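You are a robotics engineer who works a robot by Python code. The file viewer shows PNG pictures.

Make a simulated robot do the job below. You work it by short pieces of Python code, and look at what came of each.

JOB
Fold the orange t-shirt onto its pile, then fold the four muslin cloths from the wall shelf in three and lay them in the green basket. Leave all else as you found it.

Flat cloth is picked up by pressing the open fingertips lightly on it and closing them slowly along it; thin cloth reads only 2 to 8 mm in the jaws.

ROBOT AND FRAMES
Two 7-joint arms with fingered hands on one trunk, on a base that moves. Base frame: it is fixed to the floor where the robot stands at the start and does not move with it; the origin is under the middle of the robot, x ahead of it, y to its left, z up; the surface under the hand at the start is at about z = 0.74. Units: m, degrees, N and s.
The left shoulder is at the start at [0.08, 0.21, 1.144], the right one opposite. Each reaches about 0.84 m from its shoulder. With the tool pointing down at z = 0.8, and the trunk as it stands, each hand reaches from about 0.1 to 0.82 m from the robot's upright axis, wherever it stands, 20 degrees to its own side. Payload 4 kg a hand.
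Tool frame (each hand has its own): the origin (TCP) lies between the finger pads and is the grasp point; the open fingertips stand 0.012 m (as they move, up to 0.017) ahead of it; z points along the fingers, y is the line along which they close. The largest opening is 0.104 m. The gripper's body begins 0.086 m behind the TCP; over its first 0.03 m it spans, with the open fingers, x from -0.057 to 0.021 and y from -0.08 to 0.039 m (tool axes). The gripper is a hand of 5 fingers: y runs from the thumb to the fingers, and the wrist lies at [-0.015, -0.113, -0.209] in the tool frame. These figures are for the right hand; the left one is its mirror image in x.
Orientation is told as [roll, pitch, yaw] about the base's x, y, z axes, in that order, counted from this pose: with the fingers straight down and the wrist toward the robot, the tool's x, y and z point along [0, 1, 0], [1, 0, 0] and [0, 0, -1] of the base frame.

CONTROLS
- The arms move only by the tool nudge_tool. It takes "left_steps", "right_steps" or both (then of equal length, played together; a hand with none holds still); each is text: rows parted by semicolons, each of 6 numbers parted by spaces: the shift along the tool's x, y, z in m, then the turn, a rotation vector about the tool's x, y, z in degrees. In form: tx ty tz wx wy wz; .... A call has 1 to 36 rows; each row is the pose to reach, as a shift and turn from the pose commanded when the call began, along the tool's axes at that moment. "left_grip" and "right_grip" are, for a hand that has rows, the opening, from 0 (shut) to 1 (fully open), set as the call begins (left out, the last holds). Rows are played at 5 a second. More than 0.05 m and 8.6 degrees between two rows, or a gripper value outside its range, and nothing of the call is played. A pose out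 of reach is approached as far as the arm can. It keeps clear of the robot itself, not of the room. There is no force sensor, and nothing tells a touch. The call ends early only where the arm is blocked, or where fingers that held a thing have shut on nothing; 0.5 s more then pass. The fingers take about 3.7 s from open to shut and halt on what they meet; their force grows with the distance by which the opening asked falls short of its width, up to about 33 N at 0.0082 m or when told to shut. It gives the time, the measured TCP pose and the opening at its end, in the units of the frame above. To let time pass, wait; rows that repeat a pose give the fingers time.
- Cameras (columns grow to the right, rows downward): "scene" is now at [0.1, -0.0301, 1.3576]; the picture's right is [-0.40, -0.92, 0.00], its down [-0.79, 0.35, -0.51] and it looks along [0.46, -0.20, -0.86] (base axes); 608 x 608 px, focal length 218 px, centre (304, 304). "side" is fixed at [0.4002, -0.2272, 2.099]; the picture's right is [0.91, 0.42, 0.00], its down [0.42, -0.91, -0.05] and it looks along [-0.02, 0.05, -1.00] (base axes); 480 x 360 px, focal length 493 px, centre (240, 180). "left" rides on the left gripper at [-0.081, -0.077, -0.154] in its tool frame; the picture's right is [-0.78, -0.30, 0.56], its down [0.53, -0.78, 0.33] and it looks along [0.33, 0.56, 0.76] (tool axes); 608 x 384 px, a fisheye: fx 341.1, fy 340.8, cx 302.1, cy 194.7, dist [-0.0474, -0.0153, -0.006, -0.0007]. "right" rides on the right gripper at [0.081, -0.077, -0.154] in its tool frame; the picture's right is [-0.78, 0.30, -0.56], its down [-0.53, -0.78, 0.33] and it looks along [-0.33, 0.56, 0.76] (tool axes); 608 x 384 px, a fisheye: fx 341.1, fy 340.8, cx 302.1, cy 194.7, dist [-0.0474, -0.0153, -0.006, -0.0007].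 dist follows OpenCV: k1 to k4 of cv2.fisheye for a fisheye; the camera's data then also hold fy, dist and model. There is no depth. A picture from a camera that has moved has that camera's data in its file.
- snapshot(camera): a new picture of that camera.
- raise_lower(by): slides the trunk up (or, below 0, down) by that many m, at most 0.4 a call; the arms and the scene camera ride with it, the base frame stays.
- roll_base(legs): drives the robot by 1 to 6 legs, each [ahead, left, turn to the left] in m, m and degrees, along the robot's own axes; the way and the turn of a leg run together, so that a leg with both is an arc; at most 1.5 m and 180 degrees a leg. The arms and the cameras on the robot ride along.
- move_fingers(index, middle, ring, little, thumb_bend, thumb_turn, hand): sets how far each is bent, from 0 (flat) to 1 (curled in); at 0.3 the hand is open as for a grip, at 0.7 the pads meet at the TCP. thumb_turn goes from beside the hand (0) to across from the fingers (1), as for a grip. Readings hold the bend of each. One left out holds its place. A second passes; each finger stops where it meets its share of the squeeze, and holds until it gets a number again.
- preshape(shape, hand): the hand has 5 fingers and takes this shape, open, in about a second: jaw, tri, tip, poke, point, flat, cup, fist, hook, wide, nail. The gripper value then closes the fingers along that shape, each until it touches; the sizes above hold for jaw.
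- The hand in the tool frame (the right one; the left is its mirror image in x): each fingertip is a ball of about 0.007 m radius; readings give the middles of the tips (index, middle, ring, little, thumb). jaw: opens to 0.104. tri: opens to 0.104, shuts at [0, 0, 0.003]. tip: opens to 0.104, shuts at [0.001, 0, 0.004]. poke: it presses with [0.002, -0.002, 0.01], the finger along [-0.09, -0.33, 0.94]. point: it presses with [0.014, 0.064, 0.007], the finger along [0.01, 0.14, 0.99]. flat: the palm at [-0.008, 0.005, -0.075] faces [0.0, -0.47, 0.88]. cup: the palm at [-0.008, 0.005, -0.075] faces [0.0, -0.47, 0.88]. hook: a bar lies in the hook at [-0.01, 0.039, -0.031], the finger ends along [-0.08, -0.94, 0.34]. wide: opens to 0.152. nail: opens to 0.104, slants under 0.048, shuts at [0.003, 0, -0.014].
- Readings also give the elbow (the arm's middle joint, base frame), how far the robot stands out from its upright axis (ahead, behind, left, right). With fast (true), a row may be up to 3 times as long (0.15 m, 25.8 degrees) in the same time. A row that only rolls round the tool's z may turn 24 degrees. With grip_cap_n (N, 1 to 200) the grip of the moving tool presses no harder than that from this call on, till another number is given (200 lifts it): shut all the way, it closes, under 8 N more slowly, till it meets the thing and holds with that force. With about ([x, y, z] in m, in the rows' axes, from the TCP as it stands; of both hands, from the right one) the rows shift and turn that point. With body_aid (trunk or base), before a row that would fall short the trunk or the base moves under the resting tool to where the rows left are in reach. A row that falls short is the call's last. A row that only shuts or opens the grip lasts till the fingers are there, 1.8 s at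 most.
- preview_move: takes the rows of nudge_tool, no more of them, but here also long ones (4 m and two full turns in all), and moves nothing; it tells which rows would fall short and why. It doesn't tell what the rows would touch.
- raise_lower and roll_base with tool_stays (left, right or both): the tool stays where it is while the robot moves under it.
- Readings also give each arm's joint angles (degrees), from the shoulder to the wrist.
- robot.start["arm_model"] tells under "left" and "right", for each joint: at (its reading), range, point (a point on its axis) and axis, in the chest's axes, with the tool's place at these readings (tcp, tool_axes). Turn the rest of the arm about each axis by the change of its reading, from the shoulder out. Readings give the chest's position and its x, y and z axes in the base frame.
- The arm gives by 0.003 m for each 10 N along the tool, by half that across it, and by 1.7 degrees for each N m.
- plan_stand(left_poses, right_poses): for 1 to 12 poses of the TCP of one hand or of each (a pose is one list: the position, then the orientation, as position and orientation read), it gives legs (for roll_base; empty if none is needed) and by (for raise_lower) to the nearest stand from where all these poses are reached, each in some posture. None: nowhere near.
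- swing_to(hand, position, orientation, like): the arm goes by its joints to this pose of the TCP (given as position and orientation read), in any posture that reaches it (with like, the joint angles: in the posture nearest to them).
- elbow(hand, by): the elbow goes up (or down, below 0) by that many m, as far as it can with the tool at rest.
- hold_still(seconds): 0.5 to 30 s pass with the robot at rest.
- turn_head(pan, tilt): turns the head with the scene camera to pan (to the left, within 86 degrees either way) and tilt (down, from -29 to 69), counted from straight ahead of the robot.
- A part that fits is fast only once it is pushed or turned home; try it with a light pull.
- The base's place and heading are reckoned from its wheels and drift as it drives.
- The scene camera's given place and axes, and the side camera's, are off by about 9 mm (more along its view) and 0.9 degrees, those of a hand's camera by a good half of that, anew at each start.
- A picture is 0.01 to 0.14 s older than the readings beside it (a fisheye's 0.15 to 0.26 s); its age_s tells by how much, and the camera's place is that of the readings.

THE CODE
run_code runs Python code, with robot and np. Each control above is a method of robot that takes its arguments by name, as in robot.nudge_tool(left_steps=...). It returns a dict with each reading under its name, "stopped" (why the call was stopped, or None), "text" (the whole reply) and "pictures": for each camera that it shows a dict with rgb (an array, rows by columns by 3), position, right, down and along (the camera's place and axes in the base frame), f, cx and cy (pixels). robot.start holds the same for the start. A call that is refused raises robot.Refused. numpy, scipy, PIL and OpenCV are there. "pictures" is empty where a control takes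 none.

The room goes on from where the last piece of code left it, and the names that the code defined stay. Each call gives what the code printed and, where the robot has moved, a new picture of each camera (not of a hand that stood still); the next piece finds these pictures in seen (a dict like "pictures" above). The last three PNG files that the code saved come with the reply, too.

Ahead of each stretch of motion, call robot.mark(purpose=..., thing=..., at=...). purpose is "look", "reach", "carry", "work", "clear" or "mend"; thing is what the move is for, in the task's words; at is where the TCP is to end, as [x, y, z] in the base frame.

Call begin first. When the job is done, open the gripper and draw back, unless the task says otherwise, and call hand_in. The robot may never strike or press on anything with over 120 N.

Request:
begin()

```text
The code runs in /workdir/runs/start0.
time_s: 0.0
left_position: [0.4026, 0.2274, 0.8981]
left_orientation: [0.1, 0.1, 0.1]
left_finger_gap: 0.1037
left_shape: jaw
left_bend: [0.3, 0.3, 0.3, 0.3, 0.3, 0.97]
left_fingertips: [[-0.0059, 0.0592, 0.0024], [0.0104, 0.0597, 0.0043], [0.0285, 0.0603, 0.0003], [0.0435, 0.0568, -0.0186], [-0.0001, -0.0594, 0.002]]
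left_joint angles: [-57.6, 52.7, 83.3, 130.9, -30.2, -98.1, -53.7]
left_elbow: [0.191, -0.001, 0.96]
right_position: [0.4192, -0.1864, 0.8776]
right_orientation: [0.0, 0.0, 0.0]
right_finger_gap: 0.1037
right_shape: jaw
right_bend: [0.3, 0.3, 0.3, 0.3, 0.3, 0.97]
right_fingertips: [[0.0056, 0.0579, 0.003], [-0.0107, 0.0584, 0.0037], [-0.0281, 0.0595, 0.0002], [-0.0425, 0.0573, -0.0187], [0.0001, -0.0592, 0.0015]]
right_joint angles: [-4.0, 12.3, 1.8, 127.2, -1.6, -102.4, 1.1]
right_elbow: [0.124, -0.206, 0.846]
trunk travel left (down, up): [-0.519, 0.321]
robot x, y, heading: [0.0001, 0.0004, -0.0]
stands out: [0.5, 0.27, 0.3, 0.28]
chest position: [0.0021, -0.0004, 1.1437]
chest axes: [[1.0, 0.0, -0.0019], [0.0, 1.0, 0.0004], [0.0019, -0.0004, 1.0]]
head pan, tilt: [-23.7, 59.5]
at 0 s; pictures: scene, right, left, side
```

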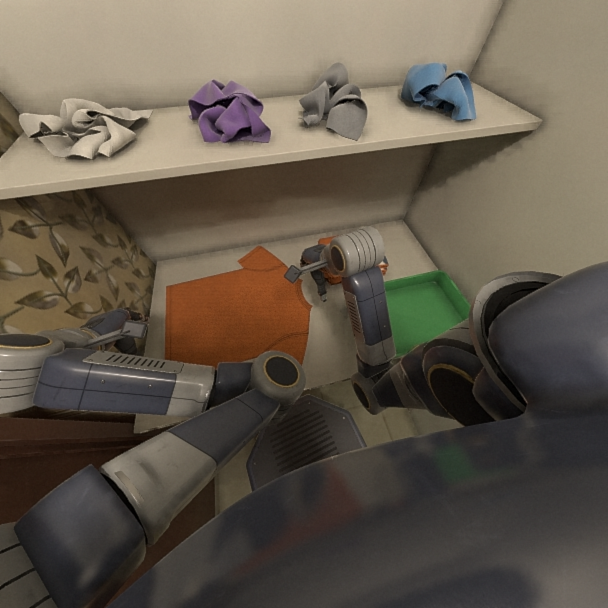

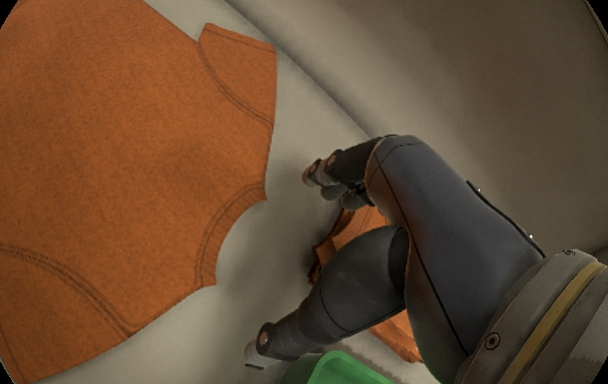

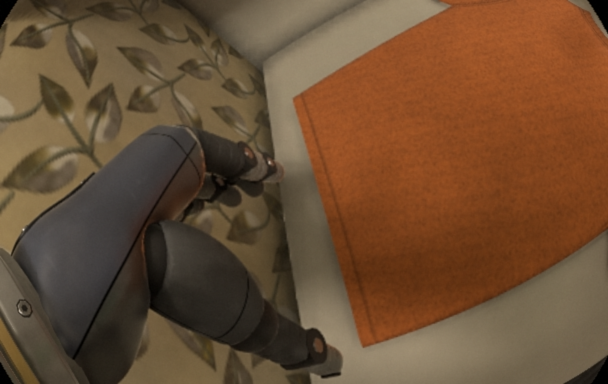

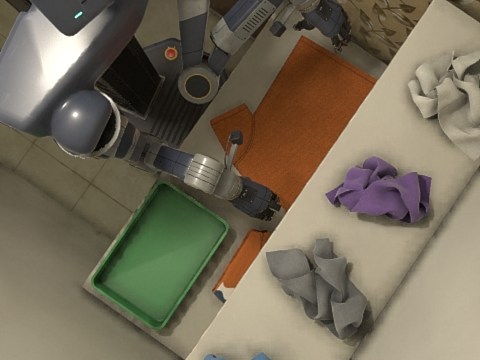

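```python
import numpy as np, cv2, json
from PIL import Image
print(robot.start.keys())
for k,v in robot.start.items():
    if k not in('pictures','text'): print(k, v)
for c,p in robot.start['pictures'].items():
    print(c, {k:(v if k!='rgb' else v.shape) for k,v in p.items()})
def save(p,name,s=2,crop=None):
    im=p['rgb'] if isinstance(p,dict) else p
    if crop: im=im[crop[1]:crop[3],crop[0]:crop[2]]
    im=cv2.resize(np.ascontiguousarray(im),None,fx=s,fy=s,interpolation=cv2.INTER_CUBIC)
    Image.fromarray(im).save(name)
P=robot.start['pictures']
save(P['scene'],'a.png',3,(0,0,608,430))
save(P['side'],'b.png',3)
print([m for m in dir(robot) if not m.startswith('_')])
```

```text
dict_keys(['stopped', 'text', 'time_s', 'left_position', 'left_orientation', 'left_finger_gap', 'left_shape', 'left_bend', 'left_fingertips', 'left_joint angles', 'left_elbow', 'right_position', 'right_orientation', 'right_finger_gap', 'right_shape', 'right_bend', 'right_fingertips', 'right_joint angles', 'right_elbow', 'trunk travel left (down, up)', 'robot x, y, heading', 'stands out', 'chest position', 'chest axes', 'head pan, tilt', 'pictures', 'arm_model'])
stopped None
time_s 0.0
left_position [0.4026, 0.2274, 0.8981]
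left_orientation [0.1, 0.1, 0.1]
left_finger_gap 0.1037
left_shape jaw
left_bend [0.3, 0.3, 0.3, 0.3, 0.3, 0.97]
left_fingertips [[-0.0059, 0.0592, 0.0024], [0.0104, 0.0597, 0.0043], [0.0285, 0.0603, 0.0003], [0.0435, 0.0568, -0.0186], [-0.0001, -0.0594, 0.002]]
left_joint angles [-57.6, 52.7, 83.3, 130.9, -30.2, -98.1, -53.7]
left_elbow [0.191, -0.001, 0.96]
right_position [0.4192, -0.1864, 0.8776]
right_orientation [0.0, 0.0, 0.0]
right_finger_gap 0.1037
right_shape jaw
right_bend [0.3, 0.3, 0.3, 0.3, 0.3, 0.97]
right_fingertips [[0.0056, 0.0579, 0.003], [-0.0107, 0.0584, 0.0037], [-0.0281, 0.0595, 0.0002], [-0.0425, 0.0573, -0.0187], [0.0001, -0.0592, 0.0015]]
right_joint angles [-4.0, 12.3, 1.8, 127.2, -1.6, -102.4, 1.1]
right_elbow [0.124, -0.206, 0.846]
trunk travel left (down, up) [-0.519, 0.321]
robot x, y, heading [0.0001, 0.0004, -0.0]
stands out [0.5, 0.27, 0.3, 0.28]
chest position [0.0021, -0.0004, 1.1437]
chest axes [[1.0, 0.0, -0.0019], [0.0, 1.0, 0.0004], [0.0019, -0.0004, 1.0]]
head pan, tilt [-23.7, 59.5]
arm_model {'left': {'at': [-57.56, 52.74, 83.34, 130.89, -30.15, -98.07, -53.66], 'range': [[-107.0, 107.0], [-66.0, 124.0], [-147.0, 147.0], [2.0, 147.0], [-164.0, 164.0], [-115.0, 115.0], [-172.0, 172.0]], 'point': [[0.0777, 0.2105, 0.0702], [0.0778, 0.2104, 0.0002], [0.1164, 0.15, -0.0542], [0.1888, -0.0006, -0.183], [0.2075, 0.0799, -0.1303], [0.2853, 0.2427, -0.0352], [0.3276, 0.2428, -0.091]], 'axis': [[-0.0019, 0.0004, 1.0], [-0.8439, -0.5364, -0.0014], [-0.4281, 0.6719, 0.6044], [0.2232, -0.5694, 0.7912], [-0.3818, -0.7979, -0.4665], [0.6436, -0.5918, 0.4854], [-0.6032, -0.0017, 0.7976]], 'slides': [False, False, False, False, False, False, False], 'tcp': [0.3992, 0.2281, -0.2442], 'tool_axes': [[-0.0019, 1.0, 0.0008], [1.0, 0.0019, 0.0018], [0.0017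, 0.0008, -1.0]]}, 'right': {'at': [-3.97, 12.31, 1.85, 127.21, -1.64, -102.43, 1.15], 'range': [[-107.0, 107.0], [-66.0, 124.0], [-147.0, 147.0], [2.0, 147.0], [-164.0, 164.0], [-115.0, 115.0], [-172.0, 172.0]], 'point': [[0.0777, -0.2095, 0.0703], [0.0778, -0.2096, 0.0003], [0.0972, -0.2083, -0.0876], [0.1227, -0.206, -0.297], [0.1696, -0.2047, -0.2109], [0.3017, -0.2007, -0.0555], [0.3441, -0.2007, -0.1113]], 'axis': [[0.0019, -0.0004, -1.0], [0.0693, -0.9976, 0.0005], [0.2145, 0.0144, -0.9766], [0.0378, -0.9993, -0.0064], [0.6476, 0.0196, 0.7617], [0.016, -0.9998, 0.0121], [0.6045, 0.0, -0.7966]], 'slides': [False, False, False, False, False, False, False], 'tcp': [0.4159, -0.1857, -0.2643], 'tool_axes': [[-0.0001, 1.0, 0.0], [1.0, 0.0001, 0.0034], [0.0034, 0.0, -1.0]]}}
scene {'position': array([ 0.1   , -0.0301,  1.3576]), 'right': array([-4.015e-01, -9.159e-01,  4.000e-04]), 'down': array([-0.7902,  0.3462, -0.5058]), 'along': array([ 0.4631, -0.2034, -0.8627]), 'f': 217.5, 'cx': 304.0, 'cy': 304.0, 'age_s': 0.019, 'rgb': (608, 608, 3)}
right {'position': array([ 0.3428, -0.1052,  1.0319]), 'right': array([ 0.2973, -0.7761,  0.5561]), 'down': array([-0.7768, -0.5353, -0.3317]), 'along': array([ 0.555 , -0.3334, -0.7621]), 'f': 341.1, 'cx': 302.1, 'cy': 194.7, 'fy': 340.8, 'dist': array([-0.0474, -0.0153, -0.006 , -0.0007]), 'model': 'fisheye', 'age_s': 0.247, 'rgb': (384, 608, 3)}
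left {'position': array([0.3262, 0.1453, 1.0526]), 'right': array([-0.2954, -0.7763, -0.5569]), 'down': array([-0.7793,  0.5329, -0.3296]), 'along': array([ 0.5526,  0.3366, -0.7624]), 'f': 341.1, 'cx': 302.1, 'cy': 194.7, 'fy': 340.8, 'dist': array([-0.0474, -0.0153, -0.006 , -0.0007]), 'model': 'fisheye', 'age_s': 0.179, 'rgb': (384, 608, 3)}
side {'position': array([ 0.4002, -0.2272,  2.099 ]), 'right': array([0.9073, 0.4204, 0.    ]), 'down': array([ 0.4199, -0.9062, -0.0499]), 'along': array([-0.021 ,  0.0453, -0.9988]), 'f': 493.3, 'cx': 240.0, 'cy': 180.0, 'age_s': 0.045, 'rgb': (360, 480, 3)}
['Refused', 'start']
at 0 s; pictures: a.png, b.png
```

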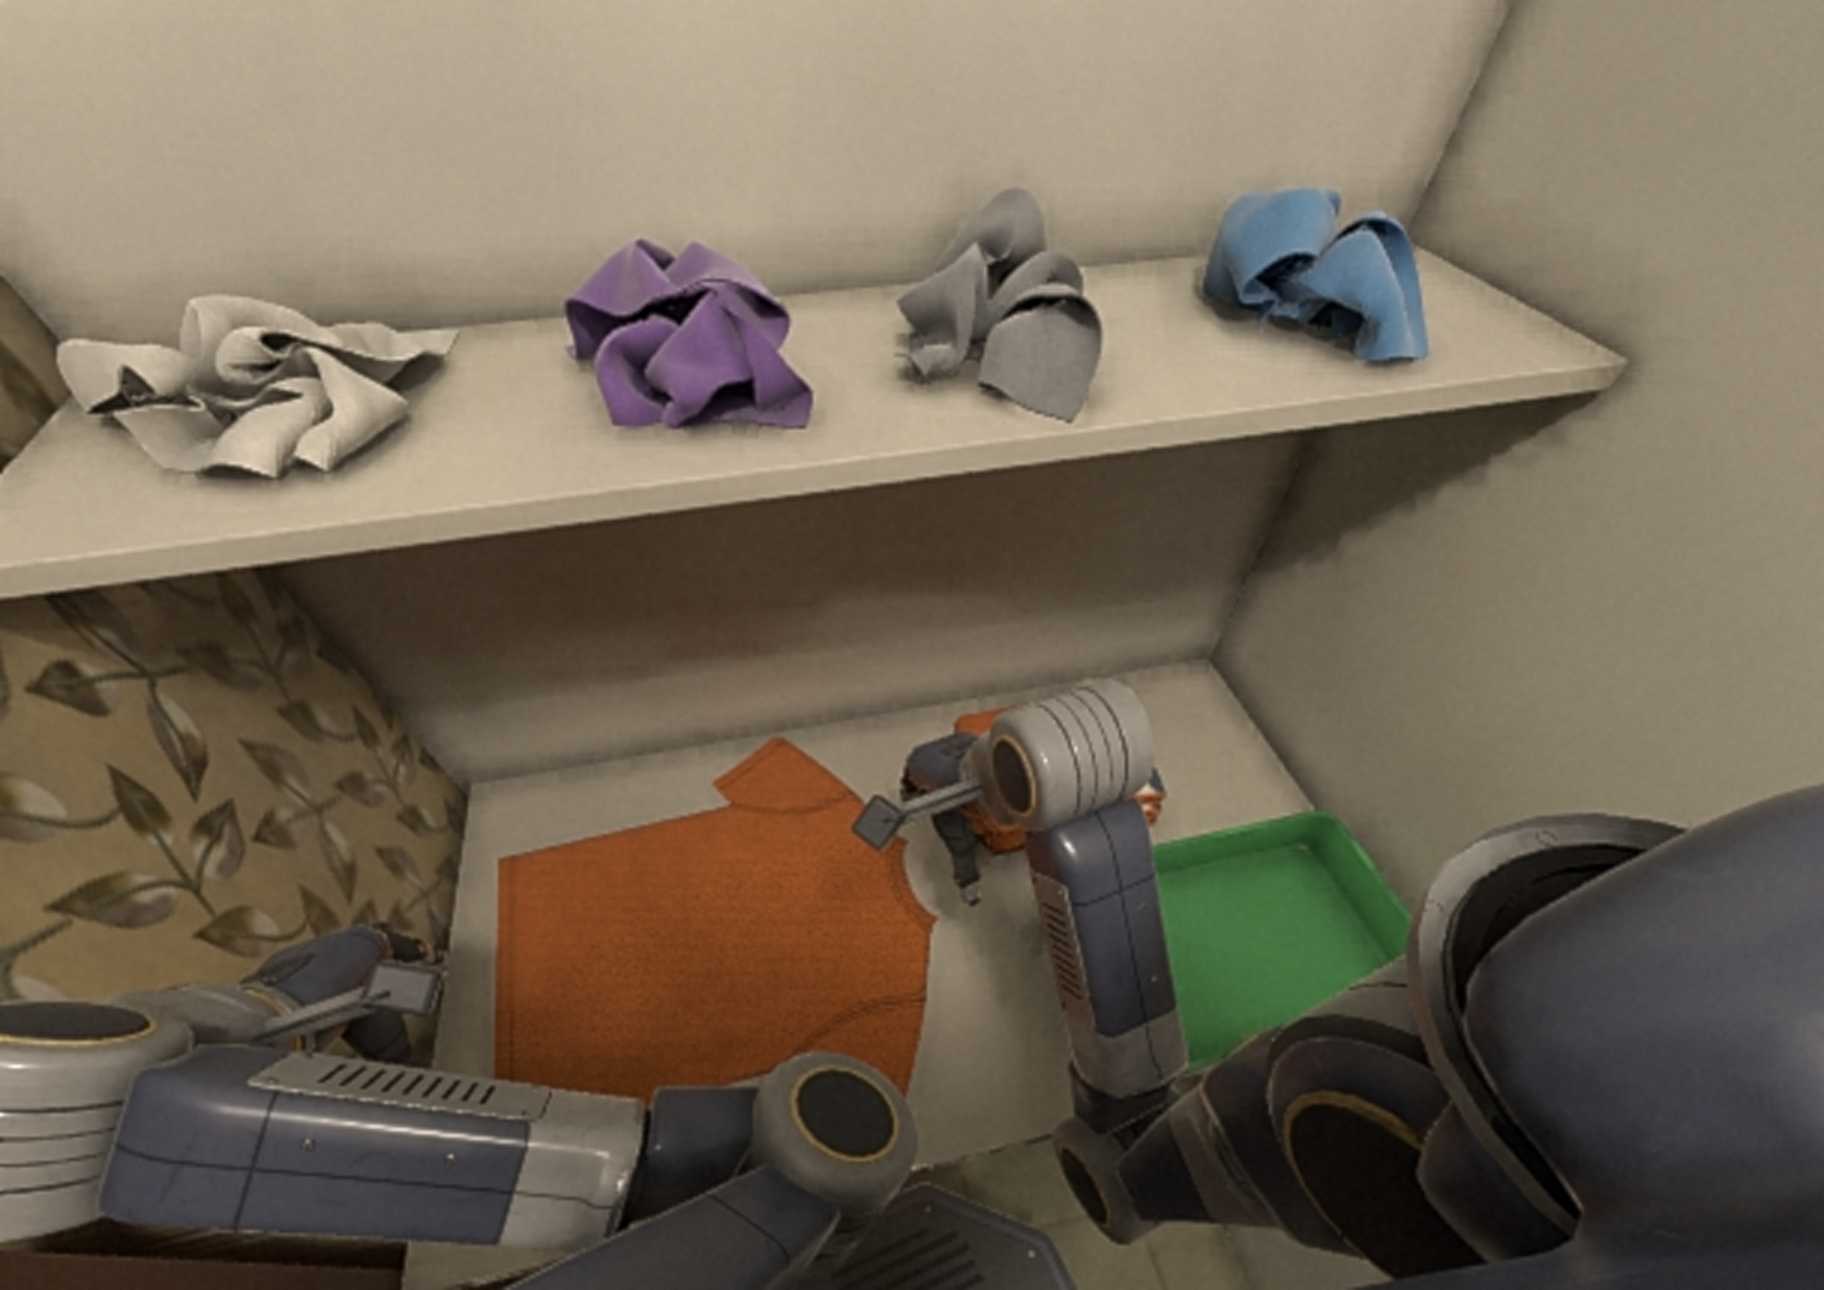

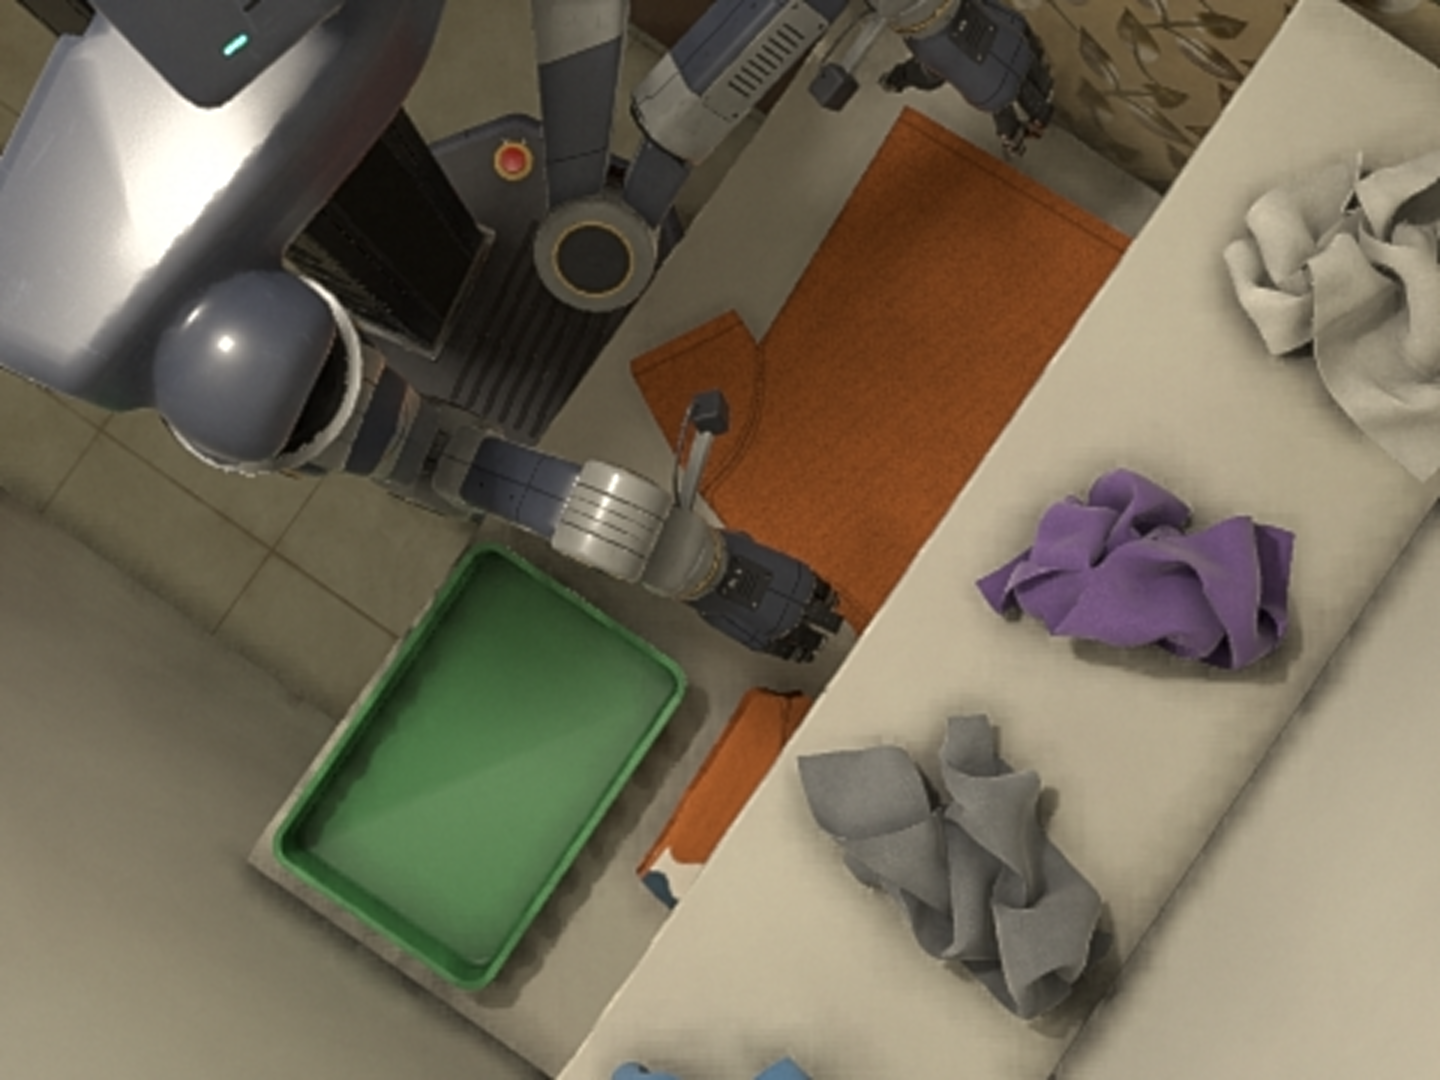

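```python
from scipy.spatial.transform import Rotation as Rot
def camR(p): return np.stack([p['right'],p['down'],p['along']],1).astype(float)
def proj(p,X):
    X=np.asarray(X,float); sh=X.shape[:-1]; X=X.reshape(-1,3)
    c=(X-p['position'])@camR(p)
    if p.get('model')=='fisheye':
        r=np.hypot(c[:,0],c[:,1]); th=np.arctan2(r,c[:,2]); k=p['dist']
        td=th*(1+k[0]*th**2+k[1]*th**4+k[2]*th**6+k[3]*th**8)
        s=td/np.maximum(r,1e-9)
        uv=np.stack([p['f']*c[:,0]*s+p['cx'],p['fy']*c[:,1]*s+p['cy']],1)
        uv[th>1.35]=-1000
    else:
        uv=np.stack([p['f']*c[:,0]/c[:,2]+p['cx'],p['f']*c[:,1]/c[:,2]+p['cy']],1)
        uv[c[:,2]<=0.01]=-1000
    return uv.reshape(sh+(2,))
def ray(p,uv):
    u,v=uv
    if p.get('model')=='fisheye':
        x=(u-p['cx'])/p['f']; y=(v-p['cy'])/p['fy']; td=np.hypot(x,y); th=td; k=p['dist']
        for _ in range(30):
            th=td/(1+k[0]*th**2+k[1]*th**4+k[2]*th**6+k[3]*th**8)
        d=np.array([x/max(td,1e-9)*np.sin(th),y/max(td,1e-9)*np.sin(th),np.cos(th)])
    else:
        d=np.array([(u-p['cx'])/p['f'],(v-p['cy'])/p['f'],1.0])
    d=camR(p)@d
    return d/np.linalg.norm(d)
def onz(p,uv,z):
    d=ray(p,uv); o=np.array(p['position'],float); return o+d*(z-o[2])/d[2]
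def tri(*obs):
    A=np.zeros((3,3)); b=np.zeros(3)
    for p,uv in obs:
        d=ray(p,uv); M=np.eye(3)-np.outer(d,d); A+=M; b+=M@p['position']
    X=np.linalg.solve(A,b)
    return X,[float(np.linalg.norm(np.cross(X-p['position'],ray(p,uv)))) for p,uv in obs]
def ortho(p,z,xr=(0.0,0.8),yr=(-0.8,0.45),res=0.001,grid=0.1,name=None):
    xs=np.arange(xr[1],xr[0],-res); ys=np.arange(yr[1],yr[0],-res)
    X,Y=np.meshgrid(xs,ys,indexing='ij')
    uv=proj(p,np.stack([X,Y,np.full_like(X,z)],-1)).astype(np.float32)
    im=cv2.remap(np.ascontiguousarray(p['rgb']),uv[...,0],uv[...,1],cv2.INTER_CUBIC)
    if grid:
        ov=im.copy()
        for x in np.arange(np.ceil(xr[0]/grid)*grid,xr[1],grid):
            r=int(round((xr[1]-x)/res)); cv2.line(ov,(0,r),(im.shape[1],r),(0,255,255),1); cv2.putText(im,'%.2f'%x,(2,r-2),0,0.45,(255,255,0),1); cv2.putText(ov,'%.2f'%x,(2,r-2),0,0.45,(255,255,0),1)
        for y in np.arange(np.ceil(yr[0]/grid)*grid,yr[1],grid):
            c=int(round((yr[1]-y)/res)); cv2.line(ov,(c,0),(c,im.shape[0]),(0,255,255),1); cv2.putText(im,'%.2f'%y,(c+2,12),0,0.45,(255,255,0),1); cv2.putText(ov,'%.2f'%y,(c+2,12),0,0.45,(255,255,0),1)
        im=cv2.addWeighted(im,0.7,ov,0.3,0)
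    if name: Image.fromarray(im).save(name)
    return im
ortho(P['scene'],0.74,name='a.png');ortho(P['side'],0.74,name='b.png')
a=ortho(P['left'],0.74,res=0.0015);b=ortho(P['right'],0.74,res=0.0015)
Image.fromarray(np.vstack([a,b])).save('c.png')
# correspondences
print('shirt hem far corner', tri((P['scene'],(500/3,860/3)),(P['left'],(294,99))))
print('shirt hem near corner', tri((P['side'],(906/3,108/3)),(P['left'],(363,347))))
print('neck far', tri((P['scene'],(905/3,840/3)),(P['right'],(266,198))))
print('neck near', tri((P['scene'],(935/3,920/3)),(P['right'],(216,285))))
print('sleeve far', tri((P['scene'],(780/3,738/3)),(P['right'],(276,48))))
print('grey tip', tri((P['scene'],(1072/3,421/3)),(P['side'],(799/3,757/3))))
print('purple tip', tri((P['scene'],(808/3,428/3)),(P['side'],(977/3,582/3))))
print('basket far right', tri((P['scene'],(1325/3,812/3)),(P['side'],(482/3,988/3))))
print('table far left', tri((P['scene'],(470/3,785/3)),(P['left'],(263,63))))
```

```text
shirt hem far corner (array([0.67739282, 0.23100051, 0.75467702]), [0.00667381886732749, 0.0066738188673272775])
shirt hem near corner (array([0.35884066, 0.26956584, 0.75820359]), [0.0027689419898771724, 0.002768941989877301])
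neck far (array([ 0.59639447, -0.23427058,  0.63110304]), [0.004685570353238454, 0.004685570353238528])
neck near (array([ 0.42589066, -0.19784531,  0.71151473]), [0.004205145983573154, 0.0042051459835732285])
sleeve far (array([ 0.71479711, -0.1168721 ,  0.76193242]), [0.0039731597470107054, 0.003973159747010669])
grey tip (array([ 0.47835118, -0.29305367,  1.16953288]), [0.006989139113949138, 0.006989139113949014])
purple tip (array([ 0.53625167, -0.1468941 ,  1.16823261]), [0.0061678324815118615, 0.0061678324815118415])
basket far right (array([ 0.34048013, -0.61163533,  0.8048774 ]), [0.010465063558107545, 0.010465063558107444])
table far left (array([0.80485444, 0.25182345, 0.75532092]), [0.006017013090891773, 0.006017013090891858])
at 0 s; pictures: a.png, b.png, c.png
```

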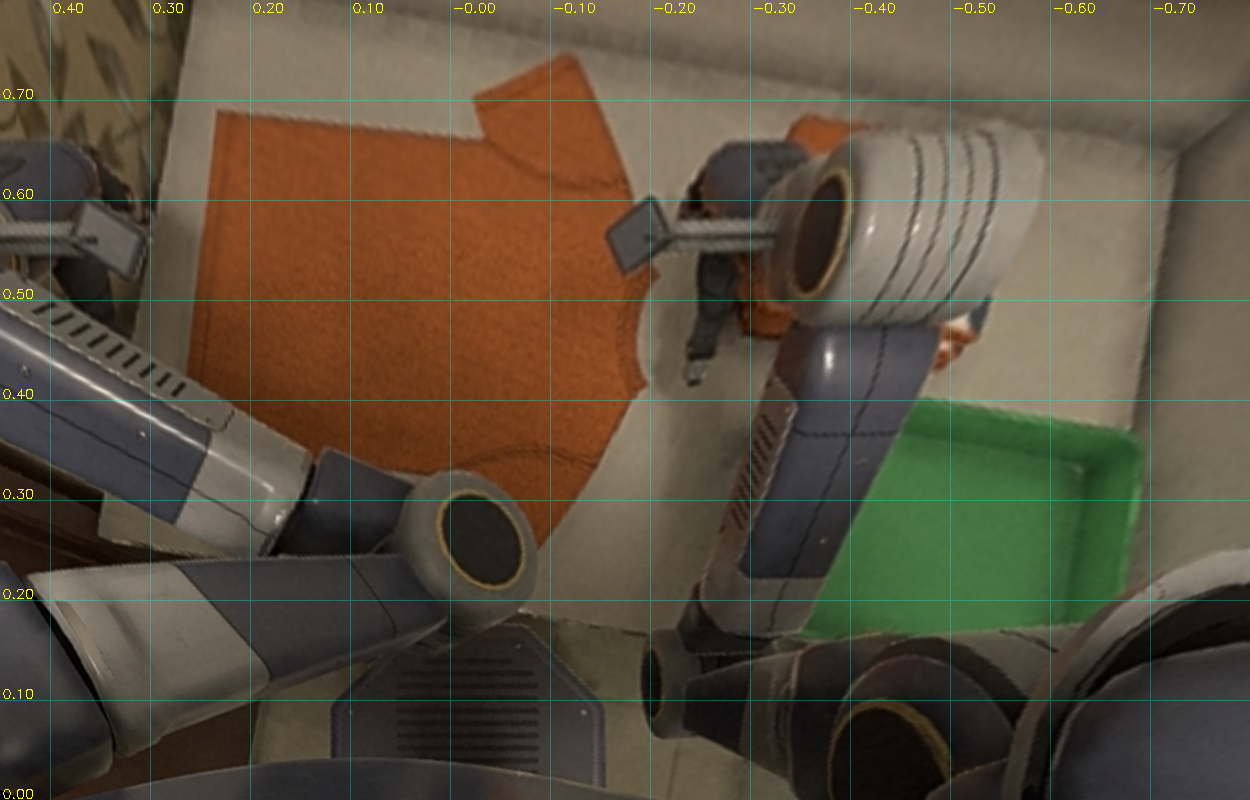

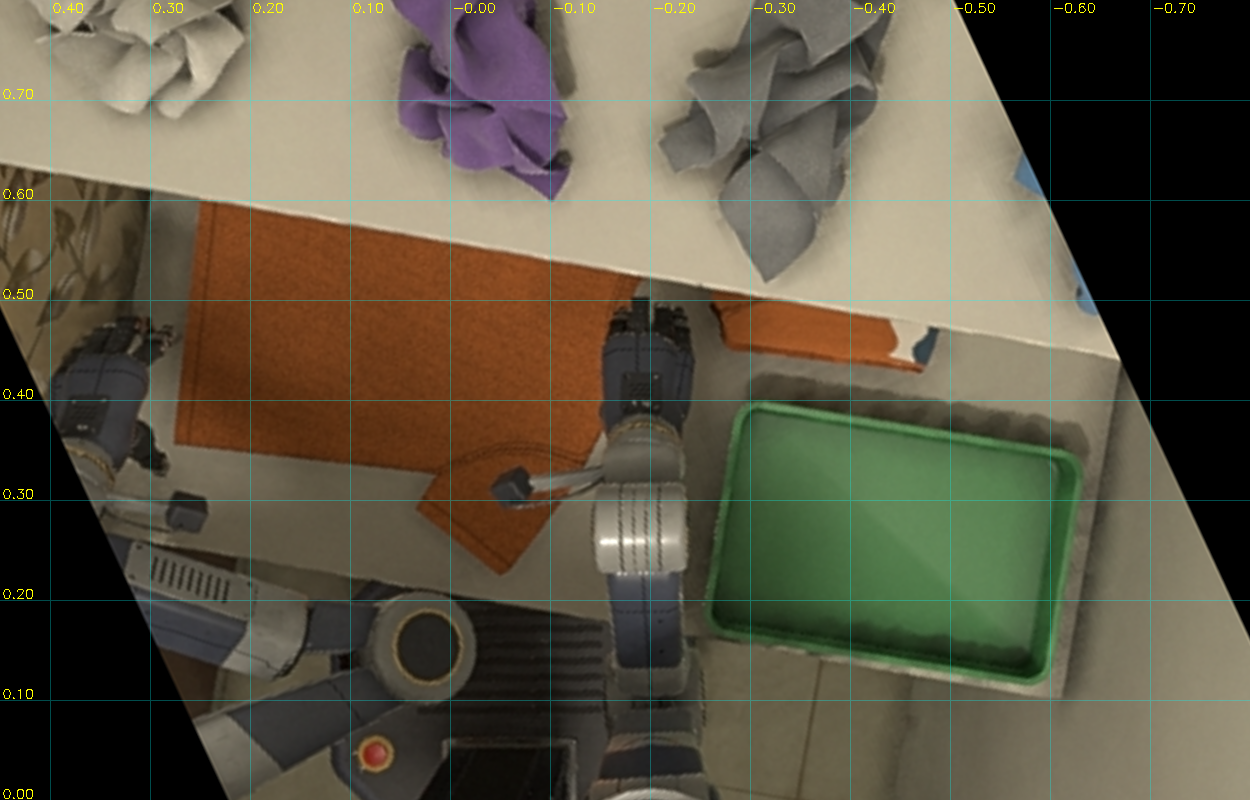

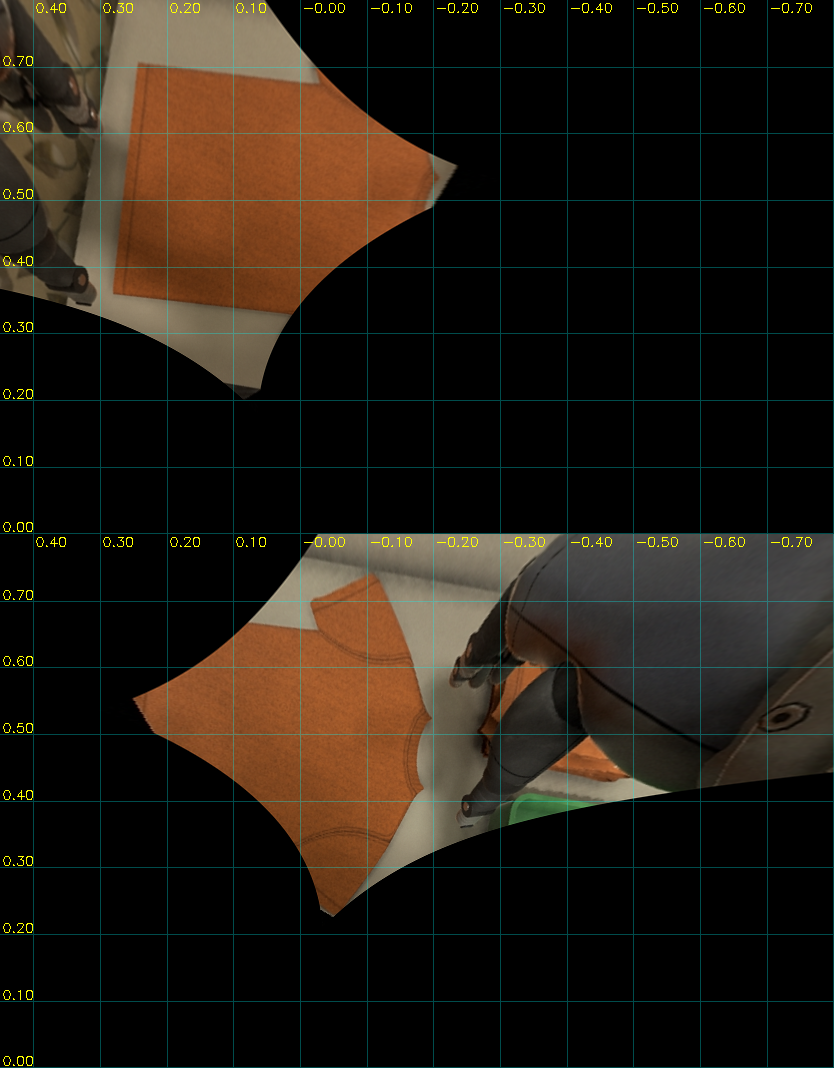

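```python
sc=P['scene']; sd=P['side']
for z in (1.15,1.165,1.18):
    print(z,'scene edge',[onz(sc,np.array(q)/3,z)[:2].round(3) for q in [(0,570),(800,468),(1628,360)]],'side edge',[onz(sd,np.array(q)/3,z)[:2].round(3) for q in [(1300,0),(920,555),(558,1078)]])
    print('   back scene',[onz(sc,np.array(q)/3,z)[:2].round(3) for q in [(500,322),(1150,259),(1420,243)]],'back side',[onz(sd,np.array(q)/3,z)[:2].round(3) for q in [(1440,503),(1052,1078)]])
print('table',[onz(sc,np.array(q)/3,.74)[:2].round(3) for q in [(470,785),(1210,658),(436,1050),(1310,808),(920,1168),(1055,1137)]],[onz(sd,np.array(q)/3,.74)[:2].round(3) for q in [(250,860),(545,1072),(540,438),(770,110),(1165,190),(1055,122)]])
r=robot.preview_move(left_steps="0 0.1 0.05 0 0 0")
print(r)
```

```text
1.15 scene edge [array([0.599, 0.281]), array([ 0.528, -0.143]), array([ 0.43 , -0.748])] side edge [array([0.576, 0.296]), array([ 0.501, -0.139]), array([ 0.43 , -0.535])]
   back scene [array([0.832, 0.002]), array([ 0.745, -0.545]), array([ 0.68 , -0.798])] back side [array([0.79 , 0.032]), array([ 0.713, -0.404])]
1.165 scene edge [array([0.563, 0.258]), array([ 0.497, -0.135]), array([ 0.406, -0.696])] side edge [array([0.573, 0.288]), array([ 0.499, -0.14 ]), array([ 0.43, -0.53])]
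   back scene [array([ 0.78 , -0.001]), array([ 0.699, -0.508]), array([ 0.638, -0.742])] back side [array([0.784, 0.028]), array([ 0.708, -0.402])]
1.18 scene edge [array([0.527, 0.236]), array([ 0.466, -0.127]), array([ 0.383, -0.644])] side edge [array([0.57, 0.28]), array([ 0.498, -0.142]), array([ 0.429, -0.526])]
   back scene [array([ 0.727, -0.003]), array([ 0.652, -0.471]), array([ 0.596, -0.687])] back side [array([0.778, 0.024]), array([ 0.703, -0.399])]
table [array([0.818, 0.252]), array([ 0.645, -0.732]), array([0.475, 0.312]), array([ 0.372, -0.676]), array([ 0.186, -0.076]), array([ 0.161, -0.2  ])] [array([ 0.106, -0.61 ]), array([ 0.43 , -0.669]), array([ 0.181, -0.15 ]), array([0.245, 0.218]), array([0.61 , 0.304]), array([0.491, 0.32 ])]
{'stopped': None, 'text': 'every row is in reach\nleft fingertips at the last pose, as now bent (base frame): [[0.56, 0.222, 0.845], [0.561, 0.239, 0.844], [0.562, 0.256, 0.848], [0.559, 0.271, 0.867], [0.443, 0.228, 0.846]]', 'every row is in reach': '', 'left fingertips at the last pose, as now bent (base frame)': [[0.56, 0.222, 0.845], [0.561, 0.239, 0.844], [0.562, 0.256, 0.848], [0.559, 0.271, 0.867], [0.443, 0.228, 0.846]], 'pictures': {}}
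at 0 s; pictures: scene, side
```

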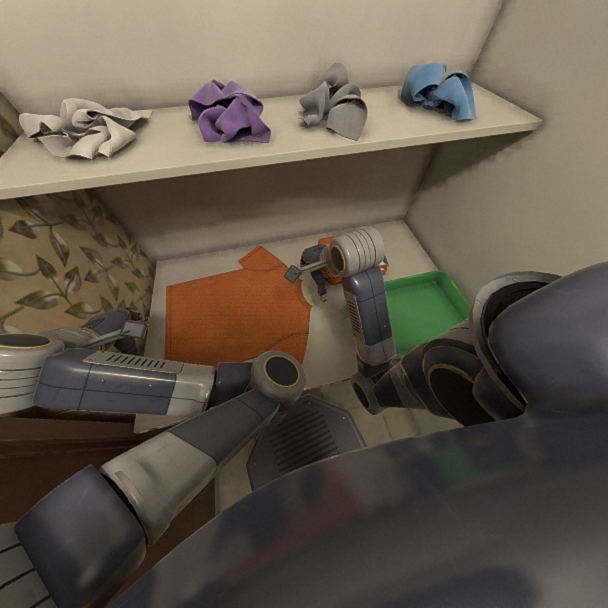

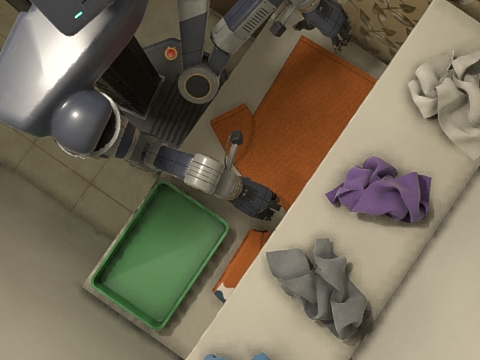

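```python
robot.mark(purpose="look",thing="room beside the left arm",at=[0.4026,0.2274,0.8981])
r=robot.turn_head(pan=35,tilt=59)
print(r['text'])
S1=r['pictures'].get('scene') or robot.snapshot(camera='scene')['pictures']['scene']
save(S1,'a.png',2)
```

```text
time_s: 1.7
left_position: [0.4026, 0.2275, 0.8977]
left_orientation: [0.1, 0.2, 0.1]
left_finger_gap: 0.1037
left_shape: jaw
left_bend: [0.3, 0.3, 0.3, 0.3, 0.3, 0.97]
left_fingertips: [[-0.0059, 0.0592, 0.0024], [0.0104, 0.0597, 0.0043], [0.0285, 0.0603, 0.0003], [0.0435, 0.0568, -0.0186], [-0.0001, -0.0594, 0.002]]
left_joint angles: [-57.6, 52.7, 83.4, 130.8, -30.2, -98.0, -53.6]
left_elbow: [0.19, -0.001, 0.96]
right_position: [0.4192, -0.1863, 0.8775]
right_orientation: [0.1, 0.1, 0.0]
right_finger_gap: 0.1037
right_shape: jaw
right_bend: [0.3, 0.3, 0.3, 0.3, 0.3, 0.97]
right_fingertips: [[0.0056, 0.0579, 0.003], [-0.0107, 0.0584, 0.0037], [-0.0281, 0.0595, 0.0002], [-0.0425, 0.0573, -0.0187], [0.0001, -0.0592, 0.0015]]
right_joint angles: [-4.0, 12.3, 1.9, 127.2, -1.6, -102.5, 1.2]
right_elbow: [0.124, -0.206, 0.846]
trunk travel left (down, up): [-0.519, 0.321]
robot x, y, heading: [0.0001, 0.0004, -0.0]
stands out: [0.5, 0.27, 0.3, 0.28]
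chest position: [0.0021, -0.0004, 1.1437]
chest axes: [[1.0, 0.0, -0.0019], [0.0, 1.0, 0.0004], [0.0019, -0.0004, 1.0]]
head pan, tilt: [35.0, 58.9]
at 2 s; pictures: scene, side, a.png
```

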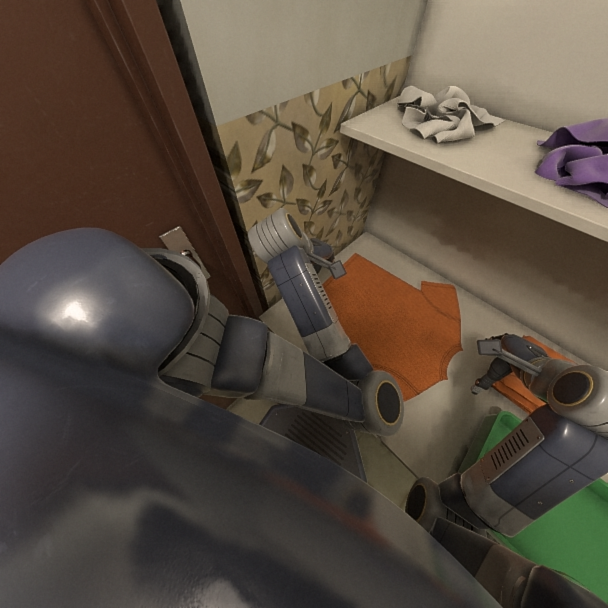

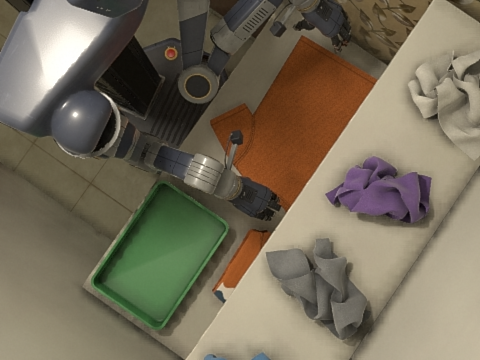

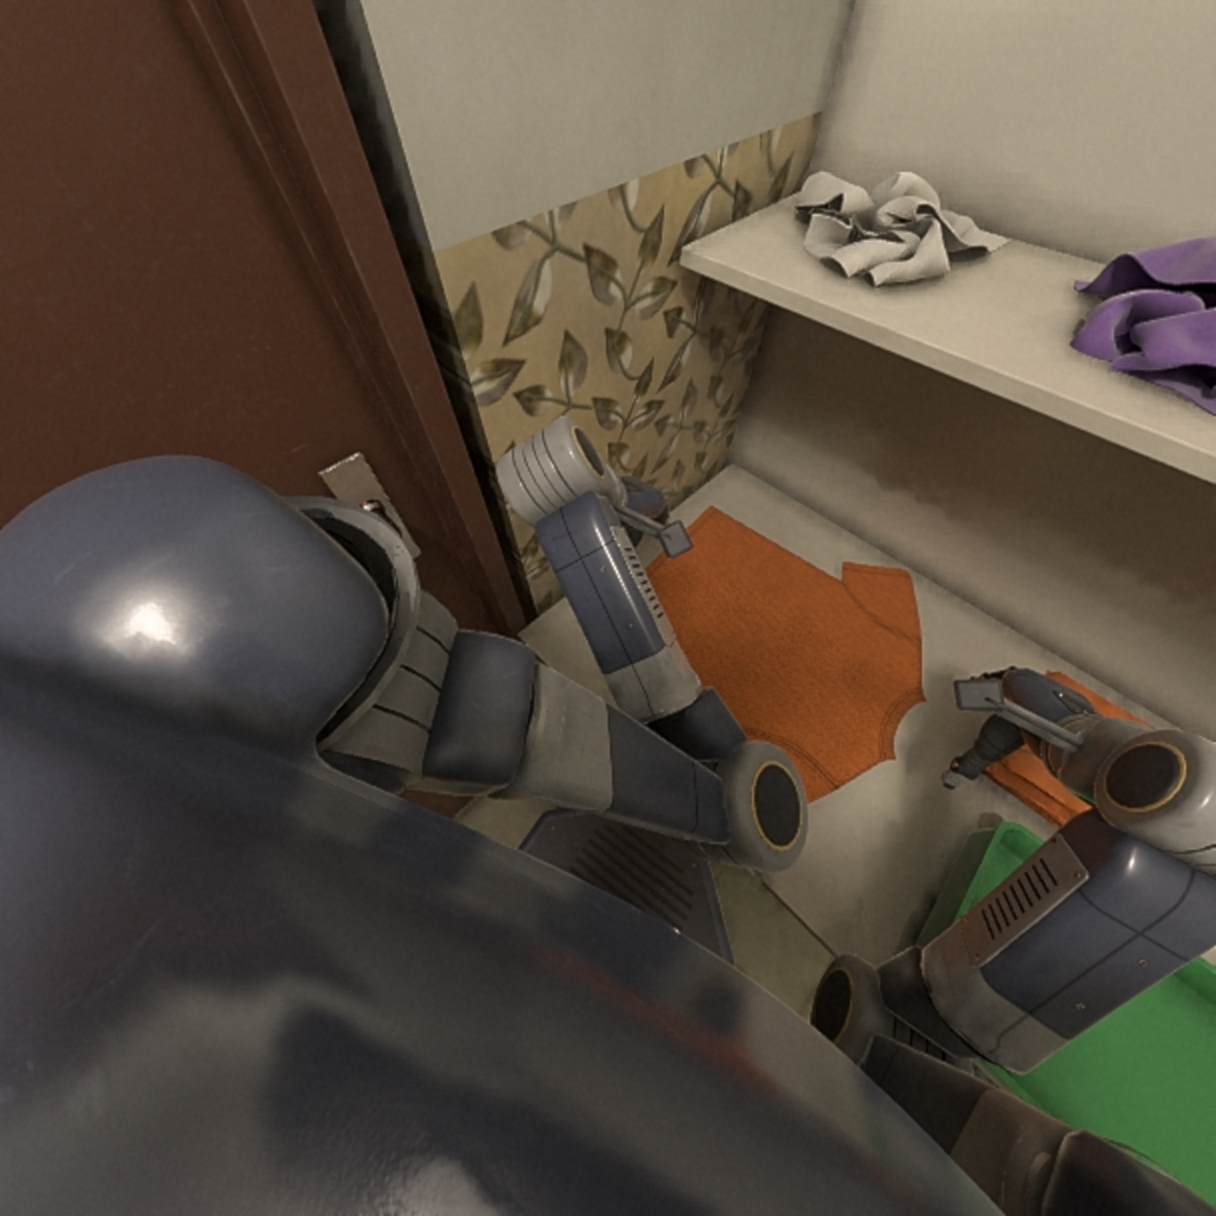

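```python
from scipy.optimize import least_squares
TH=np.radians(-9.7)
U=np.array([np.cos(TH),np.sin(TH),0]); V=np.array([-np.sin(TH),np.cos(TH),0]); Z=np.array([0,0,1.])
def T(u,v,z): return U*u+V*v+Z*z
def uvz(X): X=np.asarray(X,float); return np.stack([X@U,X@V,X[...,2]],-1)
def onv(p,uv,v):
    d=ray(p,uv); o=p['position']; return o+d*(v-o@V)/(d@V)
for n,q in [('plate top l',(320,474)),('plate top r',(357,454)),('plate bottom',(418,555)),('handle root',(372,508)),('frame',(420,350)),('frame2',(445,340)),('shelf corner',(682,250))]:
    print(n,uvz(onv(S1,np.array(q)/2,0.39)).round(3))
RREF=np.array([[0,1,0],[1,0,0],[0,0,-1.]]).T
def Rm(o): return Rot.from_euler('xyz',o,degrees=True).as_matrix()@RREF
def rpy(R): return Rot.from_matrix(R@RREF.T).as_euler('xyz',degrees=True)
AM=robot.start['arm_model']
def fk(h,q,chest=None,cax=None):
    m=AM[h]; R=np.eye(3); t=np.zeros(3); pts=[]
    for i in range(7):
        p=np.array(m['point'][i]); a=np.array(m['axis'][i]); a=a/np.linalg.norm(a)
        pts.append(R@p+t)
        Ri=Rot.from_rotvec(a*np.radians(q[i]-m['at'][i])).as_matrix()
        t=t+R@(p-Ri@p); R=R@Ri
    tcp=R@np.array(m['tcp'])+t; Rt=R@np.array(m['tool_axes']).T
    if chest is None: chest=np.array(ST['chest position']); cax=np.array(ST['chest axes']).T
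    if cax is None: cax=np.eye(3)
    return cax@tcp+chest, cax@Rt, np.array(pts)@cax.T+chest
ST=r
def ik(h,p,R,q0,qpref=None,w=0.002,chest=None,cax=None):
    lo,hi=np.array(AM[h]['range']).T
    qp=np.array(q0 if qpref is None else qpref,float)
    def f(q):
        a,b,_=fk(h,q,chest,cax)
        return np.r_[(a-p)*10,Rot.from_matrix(b@R.T).as_rotvec()*2,w*np.radians(q-qp)*10]
    s=least_squares(f,np.clip(q0,lo+1,hi-1),bounds=(lo,hi))
    a,b,pts=fk(h,s.x,chest,cax)
    return s.x,np.linalg.norm(a-p),np.degrees(Rot.from_matrix(b@R.T).magnitude()),pts
for h in('left','right'):
    print(fk(h,ST[h+'_joint angles'])[0].round(4))
qn=[0,12,0,127,0,-102,0]
np.set_printoptions(precision=3,suppress=True,linewidth=160)
for dz in (0,0.08):
  ch=np.array([0.002,0,1.1437+dz])
  for h,p,o in [('left',(0.385,0.245,0.755),(0,0,-7)),('left',(0.66,0.21,0.755),(0,0,-7)),('right',(0.285,-0.04,0.755),(0,0,-7)),('right',(0.285,-0.04,0.755),(0,0,15)),('right',(0.68,-0.08,0.755),(0,0,-7))]:
    q,e,er,pts=ik(h,np.array(p),Rm(o),qn,chest=ch)
    print(dz,h,p,o,q.round(0),round(e,4),round(er,1),'elbow',uvz(pts[3]),'wrist',uvz(pts[5]))
```

```text
plate top l [0.114 0.39  1.131]
plate top r [0.144 0.39  1.131]
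plate bottom [0.144 0.39  1.005]
handle root [0.132 0.39  1.082]
frame [0.222 0.39  1.18 ]
frame2 [0.244 0.39  1.179]
shelf corner [0.53  0.39  1.163]
[0.4008 0.2278 0.8982]
[ 0.4172 -0.1859  0.8783]
0 left (0.385, 0.245, 0.755) (0, 0, -7) [  7. -11.  10. 119.  16. -74. -23.] 0.0 0.0 elbow [-0.028  0.196  0.853] wrist [0.224 0.316 0.964]
0 left (0.66, 0.21, 0.755) (0, 0, -7) [  3.  40.   1.  59.   7. -62. -12.] 0.0 0.0 elbow [0.216 0.259 0.9  ] wrist [0.501 0.328 0.964]
0 right (0.285, -0.04, 0.755) (0, 0, -7) [-24. -16. -31. 121. -39. -86.  55.] 0.0 0.0 elbow [ 0.037 -0.258  0.861] wrist [ 0.175 -0.012  0.964]
0 right (0.285, -0.04, 0.755) (0, 0, 15) [-20. -23. -24. 125. -25. -69.  25.] 0.0 0.0 elbow [-0.001 -0.267  0.876] wrist [ 0.191 -0.052  0.964]
0 right (0.68, -0.08, 0.755) (0, 0, -7) [-13.  47.  -5.  47. -12. -60.  27.] 0.0001 0.0 elbow [ 0.304 -0.116  0.924] wrist [0.571 0.015 0.964]
0.08 left (0.385, 0.245, 0.755) (0, 0, -7) [  5. -15.  10. 106.  18. -57. -26.] 0.0 0.0 elbow [-0.049  0.193  0.939] wrist [0.224 0.316 0.964]
0.08 left (0.66, 0.21, 0.755) (0, 0, -7) [  3.  38.   1.  46.   8. -48. -15.] 0.0001 0.0 elbow [0.209 0.258 0.976] wrist [0.501 0.328 0.964]
0.08 right (0.285, -0.04, 0.755) (0, 0, -7) [-21. -21. -29. 107. -42. -69.  62.] 0.0 0.0 elbow [ 0.013 -0.265  0.95 ] wrist [ 0.175 -0.012  0.964]
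0.08 right (0.285, -0.04, 0.755) (0, 0, 15) [-15. -27. -22. 111. -26. -52.  27.] 0.0 0.0 elbow [-0.022 -0.264  0.966] wrist [ 0.191 -0.052  0.964]
0.08 right (0.68, -0.08, 0.755) (0, 0, -7) [-13.  47.  -5.  32. -15. -46.  33.] 0.0001 0.0 elbow [ 0.303 -0.116  1.004] wrist [0.571 0.015 0.964]
at 2 s; pictures: none, as the robot has not moved
```

```python
CMD={}
def upd(r):
    global ST
    ST=r; return r
def sync(h=None):
    for k in (['left','right'] if h is None else [h]):
        CMD[k]=(np.array(ST[k+'_position'],float),Rm(ST[k+'_orientation']))
def status(hs=('left','right')):
    print('t',ST['time_s'],'stopped',ST['stopped'],'chest z',ST['chest position'][2])
    for h in hs:
        print(h,'pos',np.array(ST[h+'_position']),'err mm',((np.array(ST[h+'_position'])-CMD[h][0])*1000).round(1),'rpy',ST[h+'_orientation'],'gap',ST[h+'_finger_gap'],'elbow uvz',uvz(ST[h+'_elbow']),'q',ST[h+'_joint angles'])
def tips(h):
    return np.array(ST[h+'_position'])+np.array(ST[h+'_fingertips'])@Rm(ST[h+'_orientation']).T
from scipy.spatial.transform import Slerp
from scipy.interpolate import PchipInterpolator
def mkpath(h,wps):
    # wps: list of (pos, rpy or None); returns function of s in [0,len(wps)]
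    ps=[CMD[h][0]]; Rs=[CMD[h][1]]
    for p,o in wps:
        ps.append(np.array(p,float) if p is not None else ps[-1]); Rs.append(Rs[-1] if o is None else (o if np.shape(o)==(3,3) else Rm(o)))
    return np.array(ps),Rs
def plan(left=None,right=None,step=0.03,dang=7.0,smooth=True,n=None,ease=True):
    W={h:mkpath(h,w) for h,w in(('left',left),('right',right)) if w}
    K=len(next(iter(W.values()))[0])
    seg=np.zeros(K-1)
    for ps,Rs in W.values():
        assert len(ps)==K
        for i in range(K-1):
            seg[i]=max(seg[i],np.linalg.norm(ps[i+1]-ps[i])/step,np.degrees(Rot.from_matrix(Rs[i].T@Rs[i+1]).magnitude())/dang,1e-3)
    s=np.r_[0,np.cumsum(seg)]
    N=n or max(1,int(np.ceil(s[-1]*(1.15 if ease else 1))))
    t=np.arange(1,N+1)/N
    if ease and N>2: t=0.7*t+0.3*(0.5-0.5*np.cos(np.pi*t))
    ss=np.clip(t*s[-1],0,s[-1])
    out={}
    for h,(ps,Rs) in W.items():
        pp=PchipInterpolator(s,ps)(ss) if smooth and K>2 else np.stack([np.interp(ss,s,ps[:,k]) for k in range(3)],1)
        RR=Slerp(s,Rot.from_matrix(np.array(Rs)))(ss).as_matrix()
        out[h]=list(zip(pp,RR))
    return out
def rows(h,poses):
    p0,R0=CMD[h]
    return '; '.join(' '.join('%.5f'%x for x in np.r_[R0.T@(p-p0),np.degrees(Rot.from_matrix(R0.T@R).as_rotvec())]) for p,R in poses)
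def prev(pl):
    N=len(next(iter(pl.values()))); idx=list(range(N)) if N<=36 else list(np.linspace(0,N-1,36).astype(int))
    r=robot.preview_move(**{h+'_steps':rows(h,[ps[i] for i in idx]) for h,ps in pl.items()})
    txt='\n'.join(l for l in r['text'].split('\n') if 'fingertips' not in l); print('preview',N,'rows:',txt); return 'every row is in reach' in r['text'] and 'short' not in txt
PIC={}
def run(pl,lg=None,rg=None,quiet=False,**kw):
    N=len(next(iter(pl.values())))
    nch=int(np.ceil(N/36)); b=np.linspace(0,N,nch+1).astype(int)
    for i in range(nch):
        a={h+'_steps':rows(h,ps[b[i]:b[i+1]]) for h,ps in pl.items()}
        if i==0:
            if lg is not None: a['left_grip']=lg
            if rg is not None: a['right_grip']=rg
        r=upd(robot.nudge_tool(**a,**kw)); PIC.update(r['pictures'])
        for h,ps in pl.items(): CMD[h]=ps[b[i+1]-1]
        bad=r['stopped'] or any(np.linalg.norm(np.array(r[h+'_position'])-CMD[h][0])>0.012 for h in pl)
        if bad:
            print('!!! STOP/short',r['text'][:600]); status(list(pl)); 
            for h in pl: sync(h)
            return False
    if not quiet: status(list(pl))
    return True
def go(left=None,right=None,lg=None,rg=None,step=0.03,dang=7.0,smooth=True,n=None,ease=True,quiet=False,check=True,**kw):
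    pl=plan(left,right,step,dang,smooth,n,ease)
    if check and not prev(pl): print('not run'); return False
    return run(pl,lg,rg,quiet,**kw)
def snap(*cams):
    for c in cams: PIC[c]=robot.snapshot(camera=c)['pictures'][c]
    return [PIC[c] for c in cams]
# shirt frame
ps_=np.radians(-7); A=np.array([np.cos(ps_),np.sin(ps_),0]); B=np.array([-np.sin(ps_),np.cos(ps_),0]); O=np.array([0.47,-0.196,0])
def SH(a,b,z): return O+A*a+B*b+Z*z
robot.mark(purpose="reach",thing="orange t-shirt, near edge",at=list(SH(-0.14,0.415,0.80)))
upd(robot.turn_head(pan=-8,tilt=56))
upd(robot.elbow(hand='left',by=-0.10)); sync(); status()
pl=plan(left=[(SH(-0.14,0.415,0.80),(0,0,-3))],right=[(SH(-0.205,0.115,0.80),(0,0,3))])
prev(pl)
```

```text
t 4.5 stopped None chest z 1.1437
left pos [0.402 0.228 0.898] err mm [0. 0. 0.] rpy [0.2, 0.3, 0.1] gap 0.1037 elbow uvz [0.131 0.152 0.864] q [-39.5, 23.7, 54.1, 130.8, -8.9, -108.7, -23.8]
right pos [ 0.419 -0.186  0.877] err mm [0. 0. 0.] rpy [0.0, 0.1, 0.0] gap 0.1037 elbow uvz [ 0.157 -0.182  0.846] q [-4.0, 12.3, 1.9, 127.1, -1.6, -102.5, 1.2]
preview 8 rows: every row is in reach
at 5 s; pictures: scene, side
```

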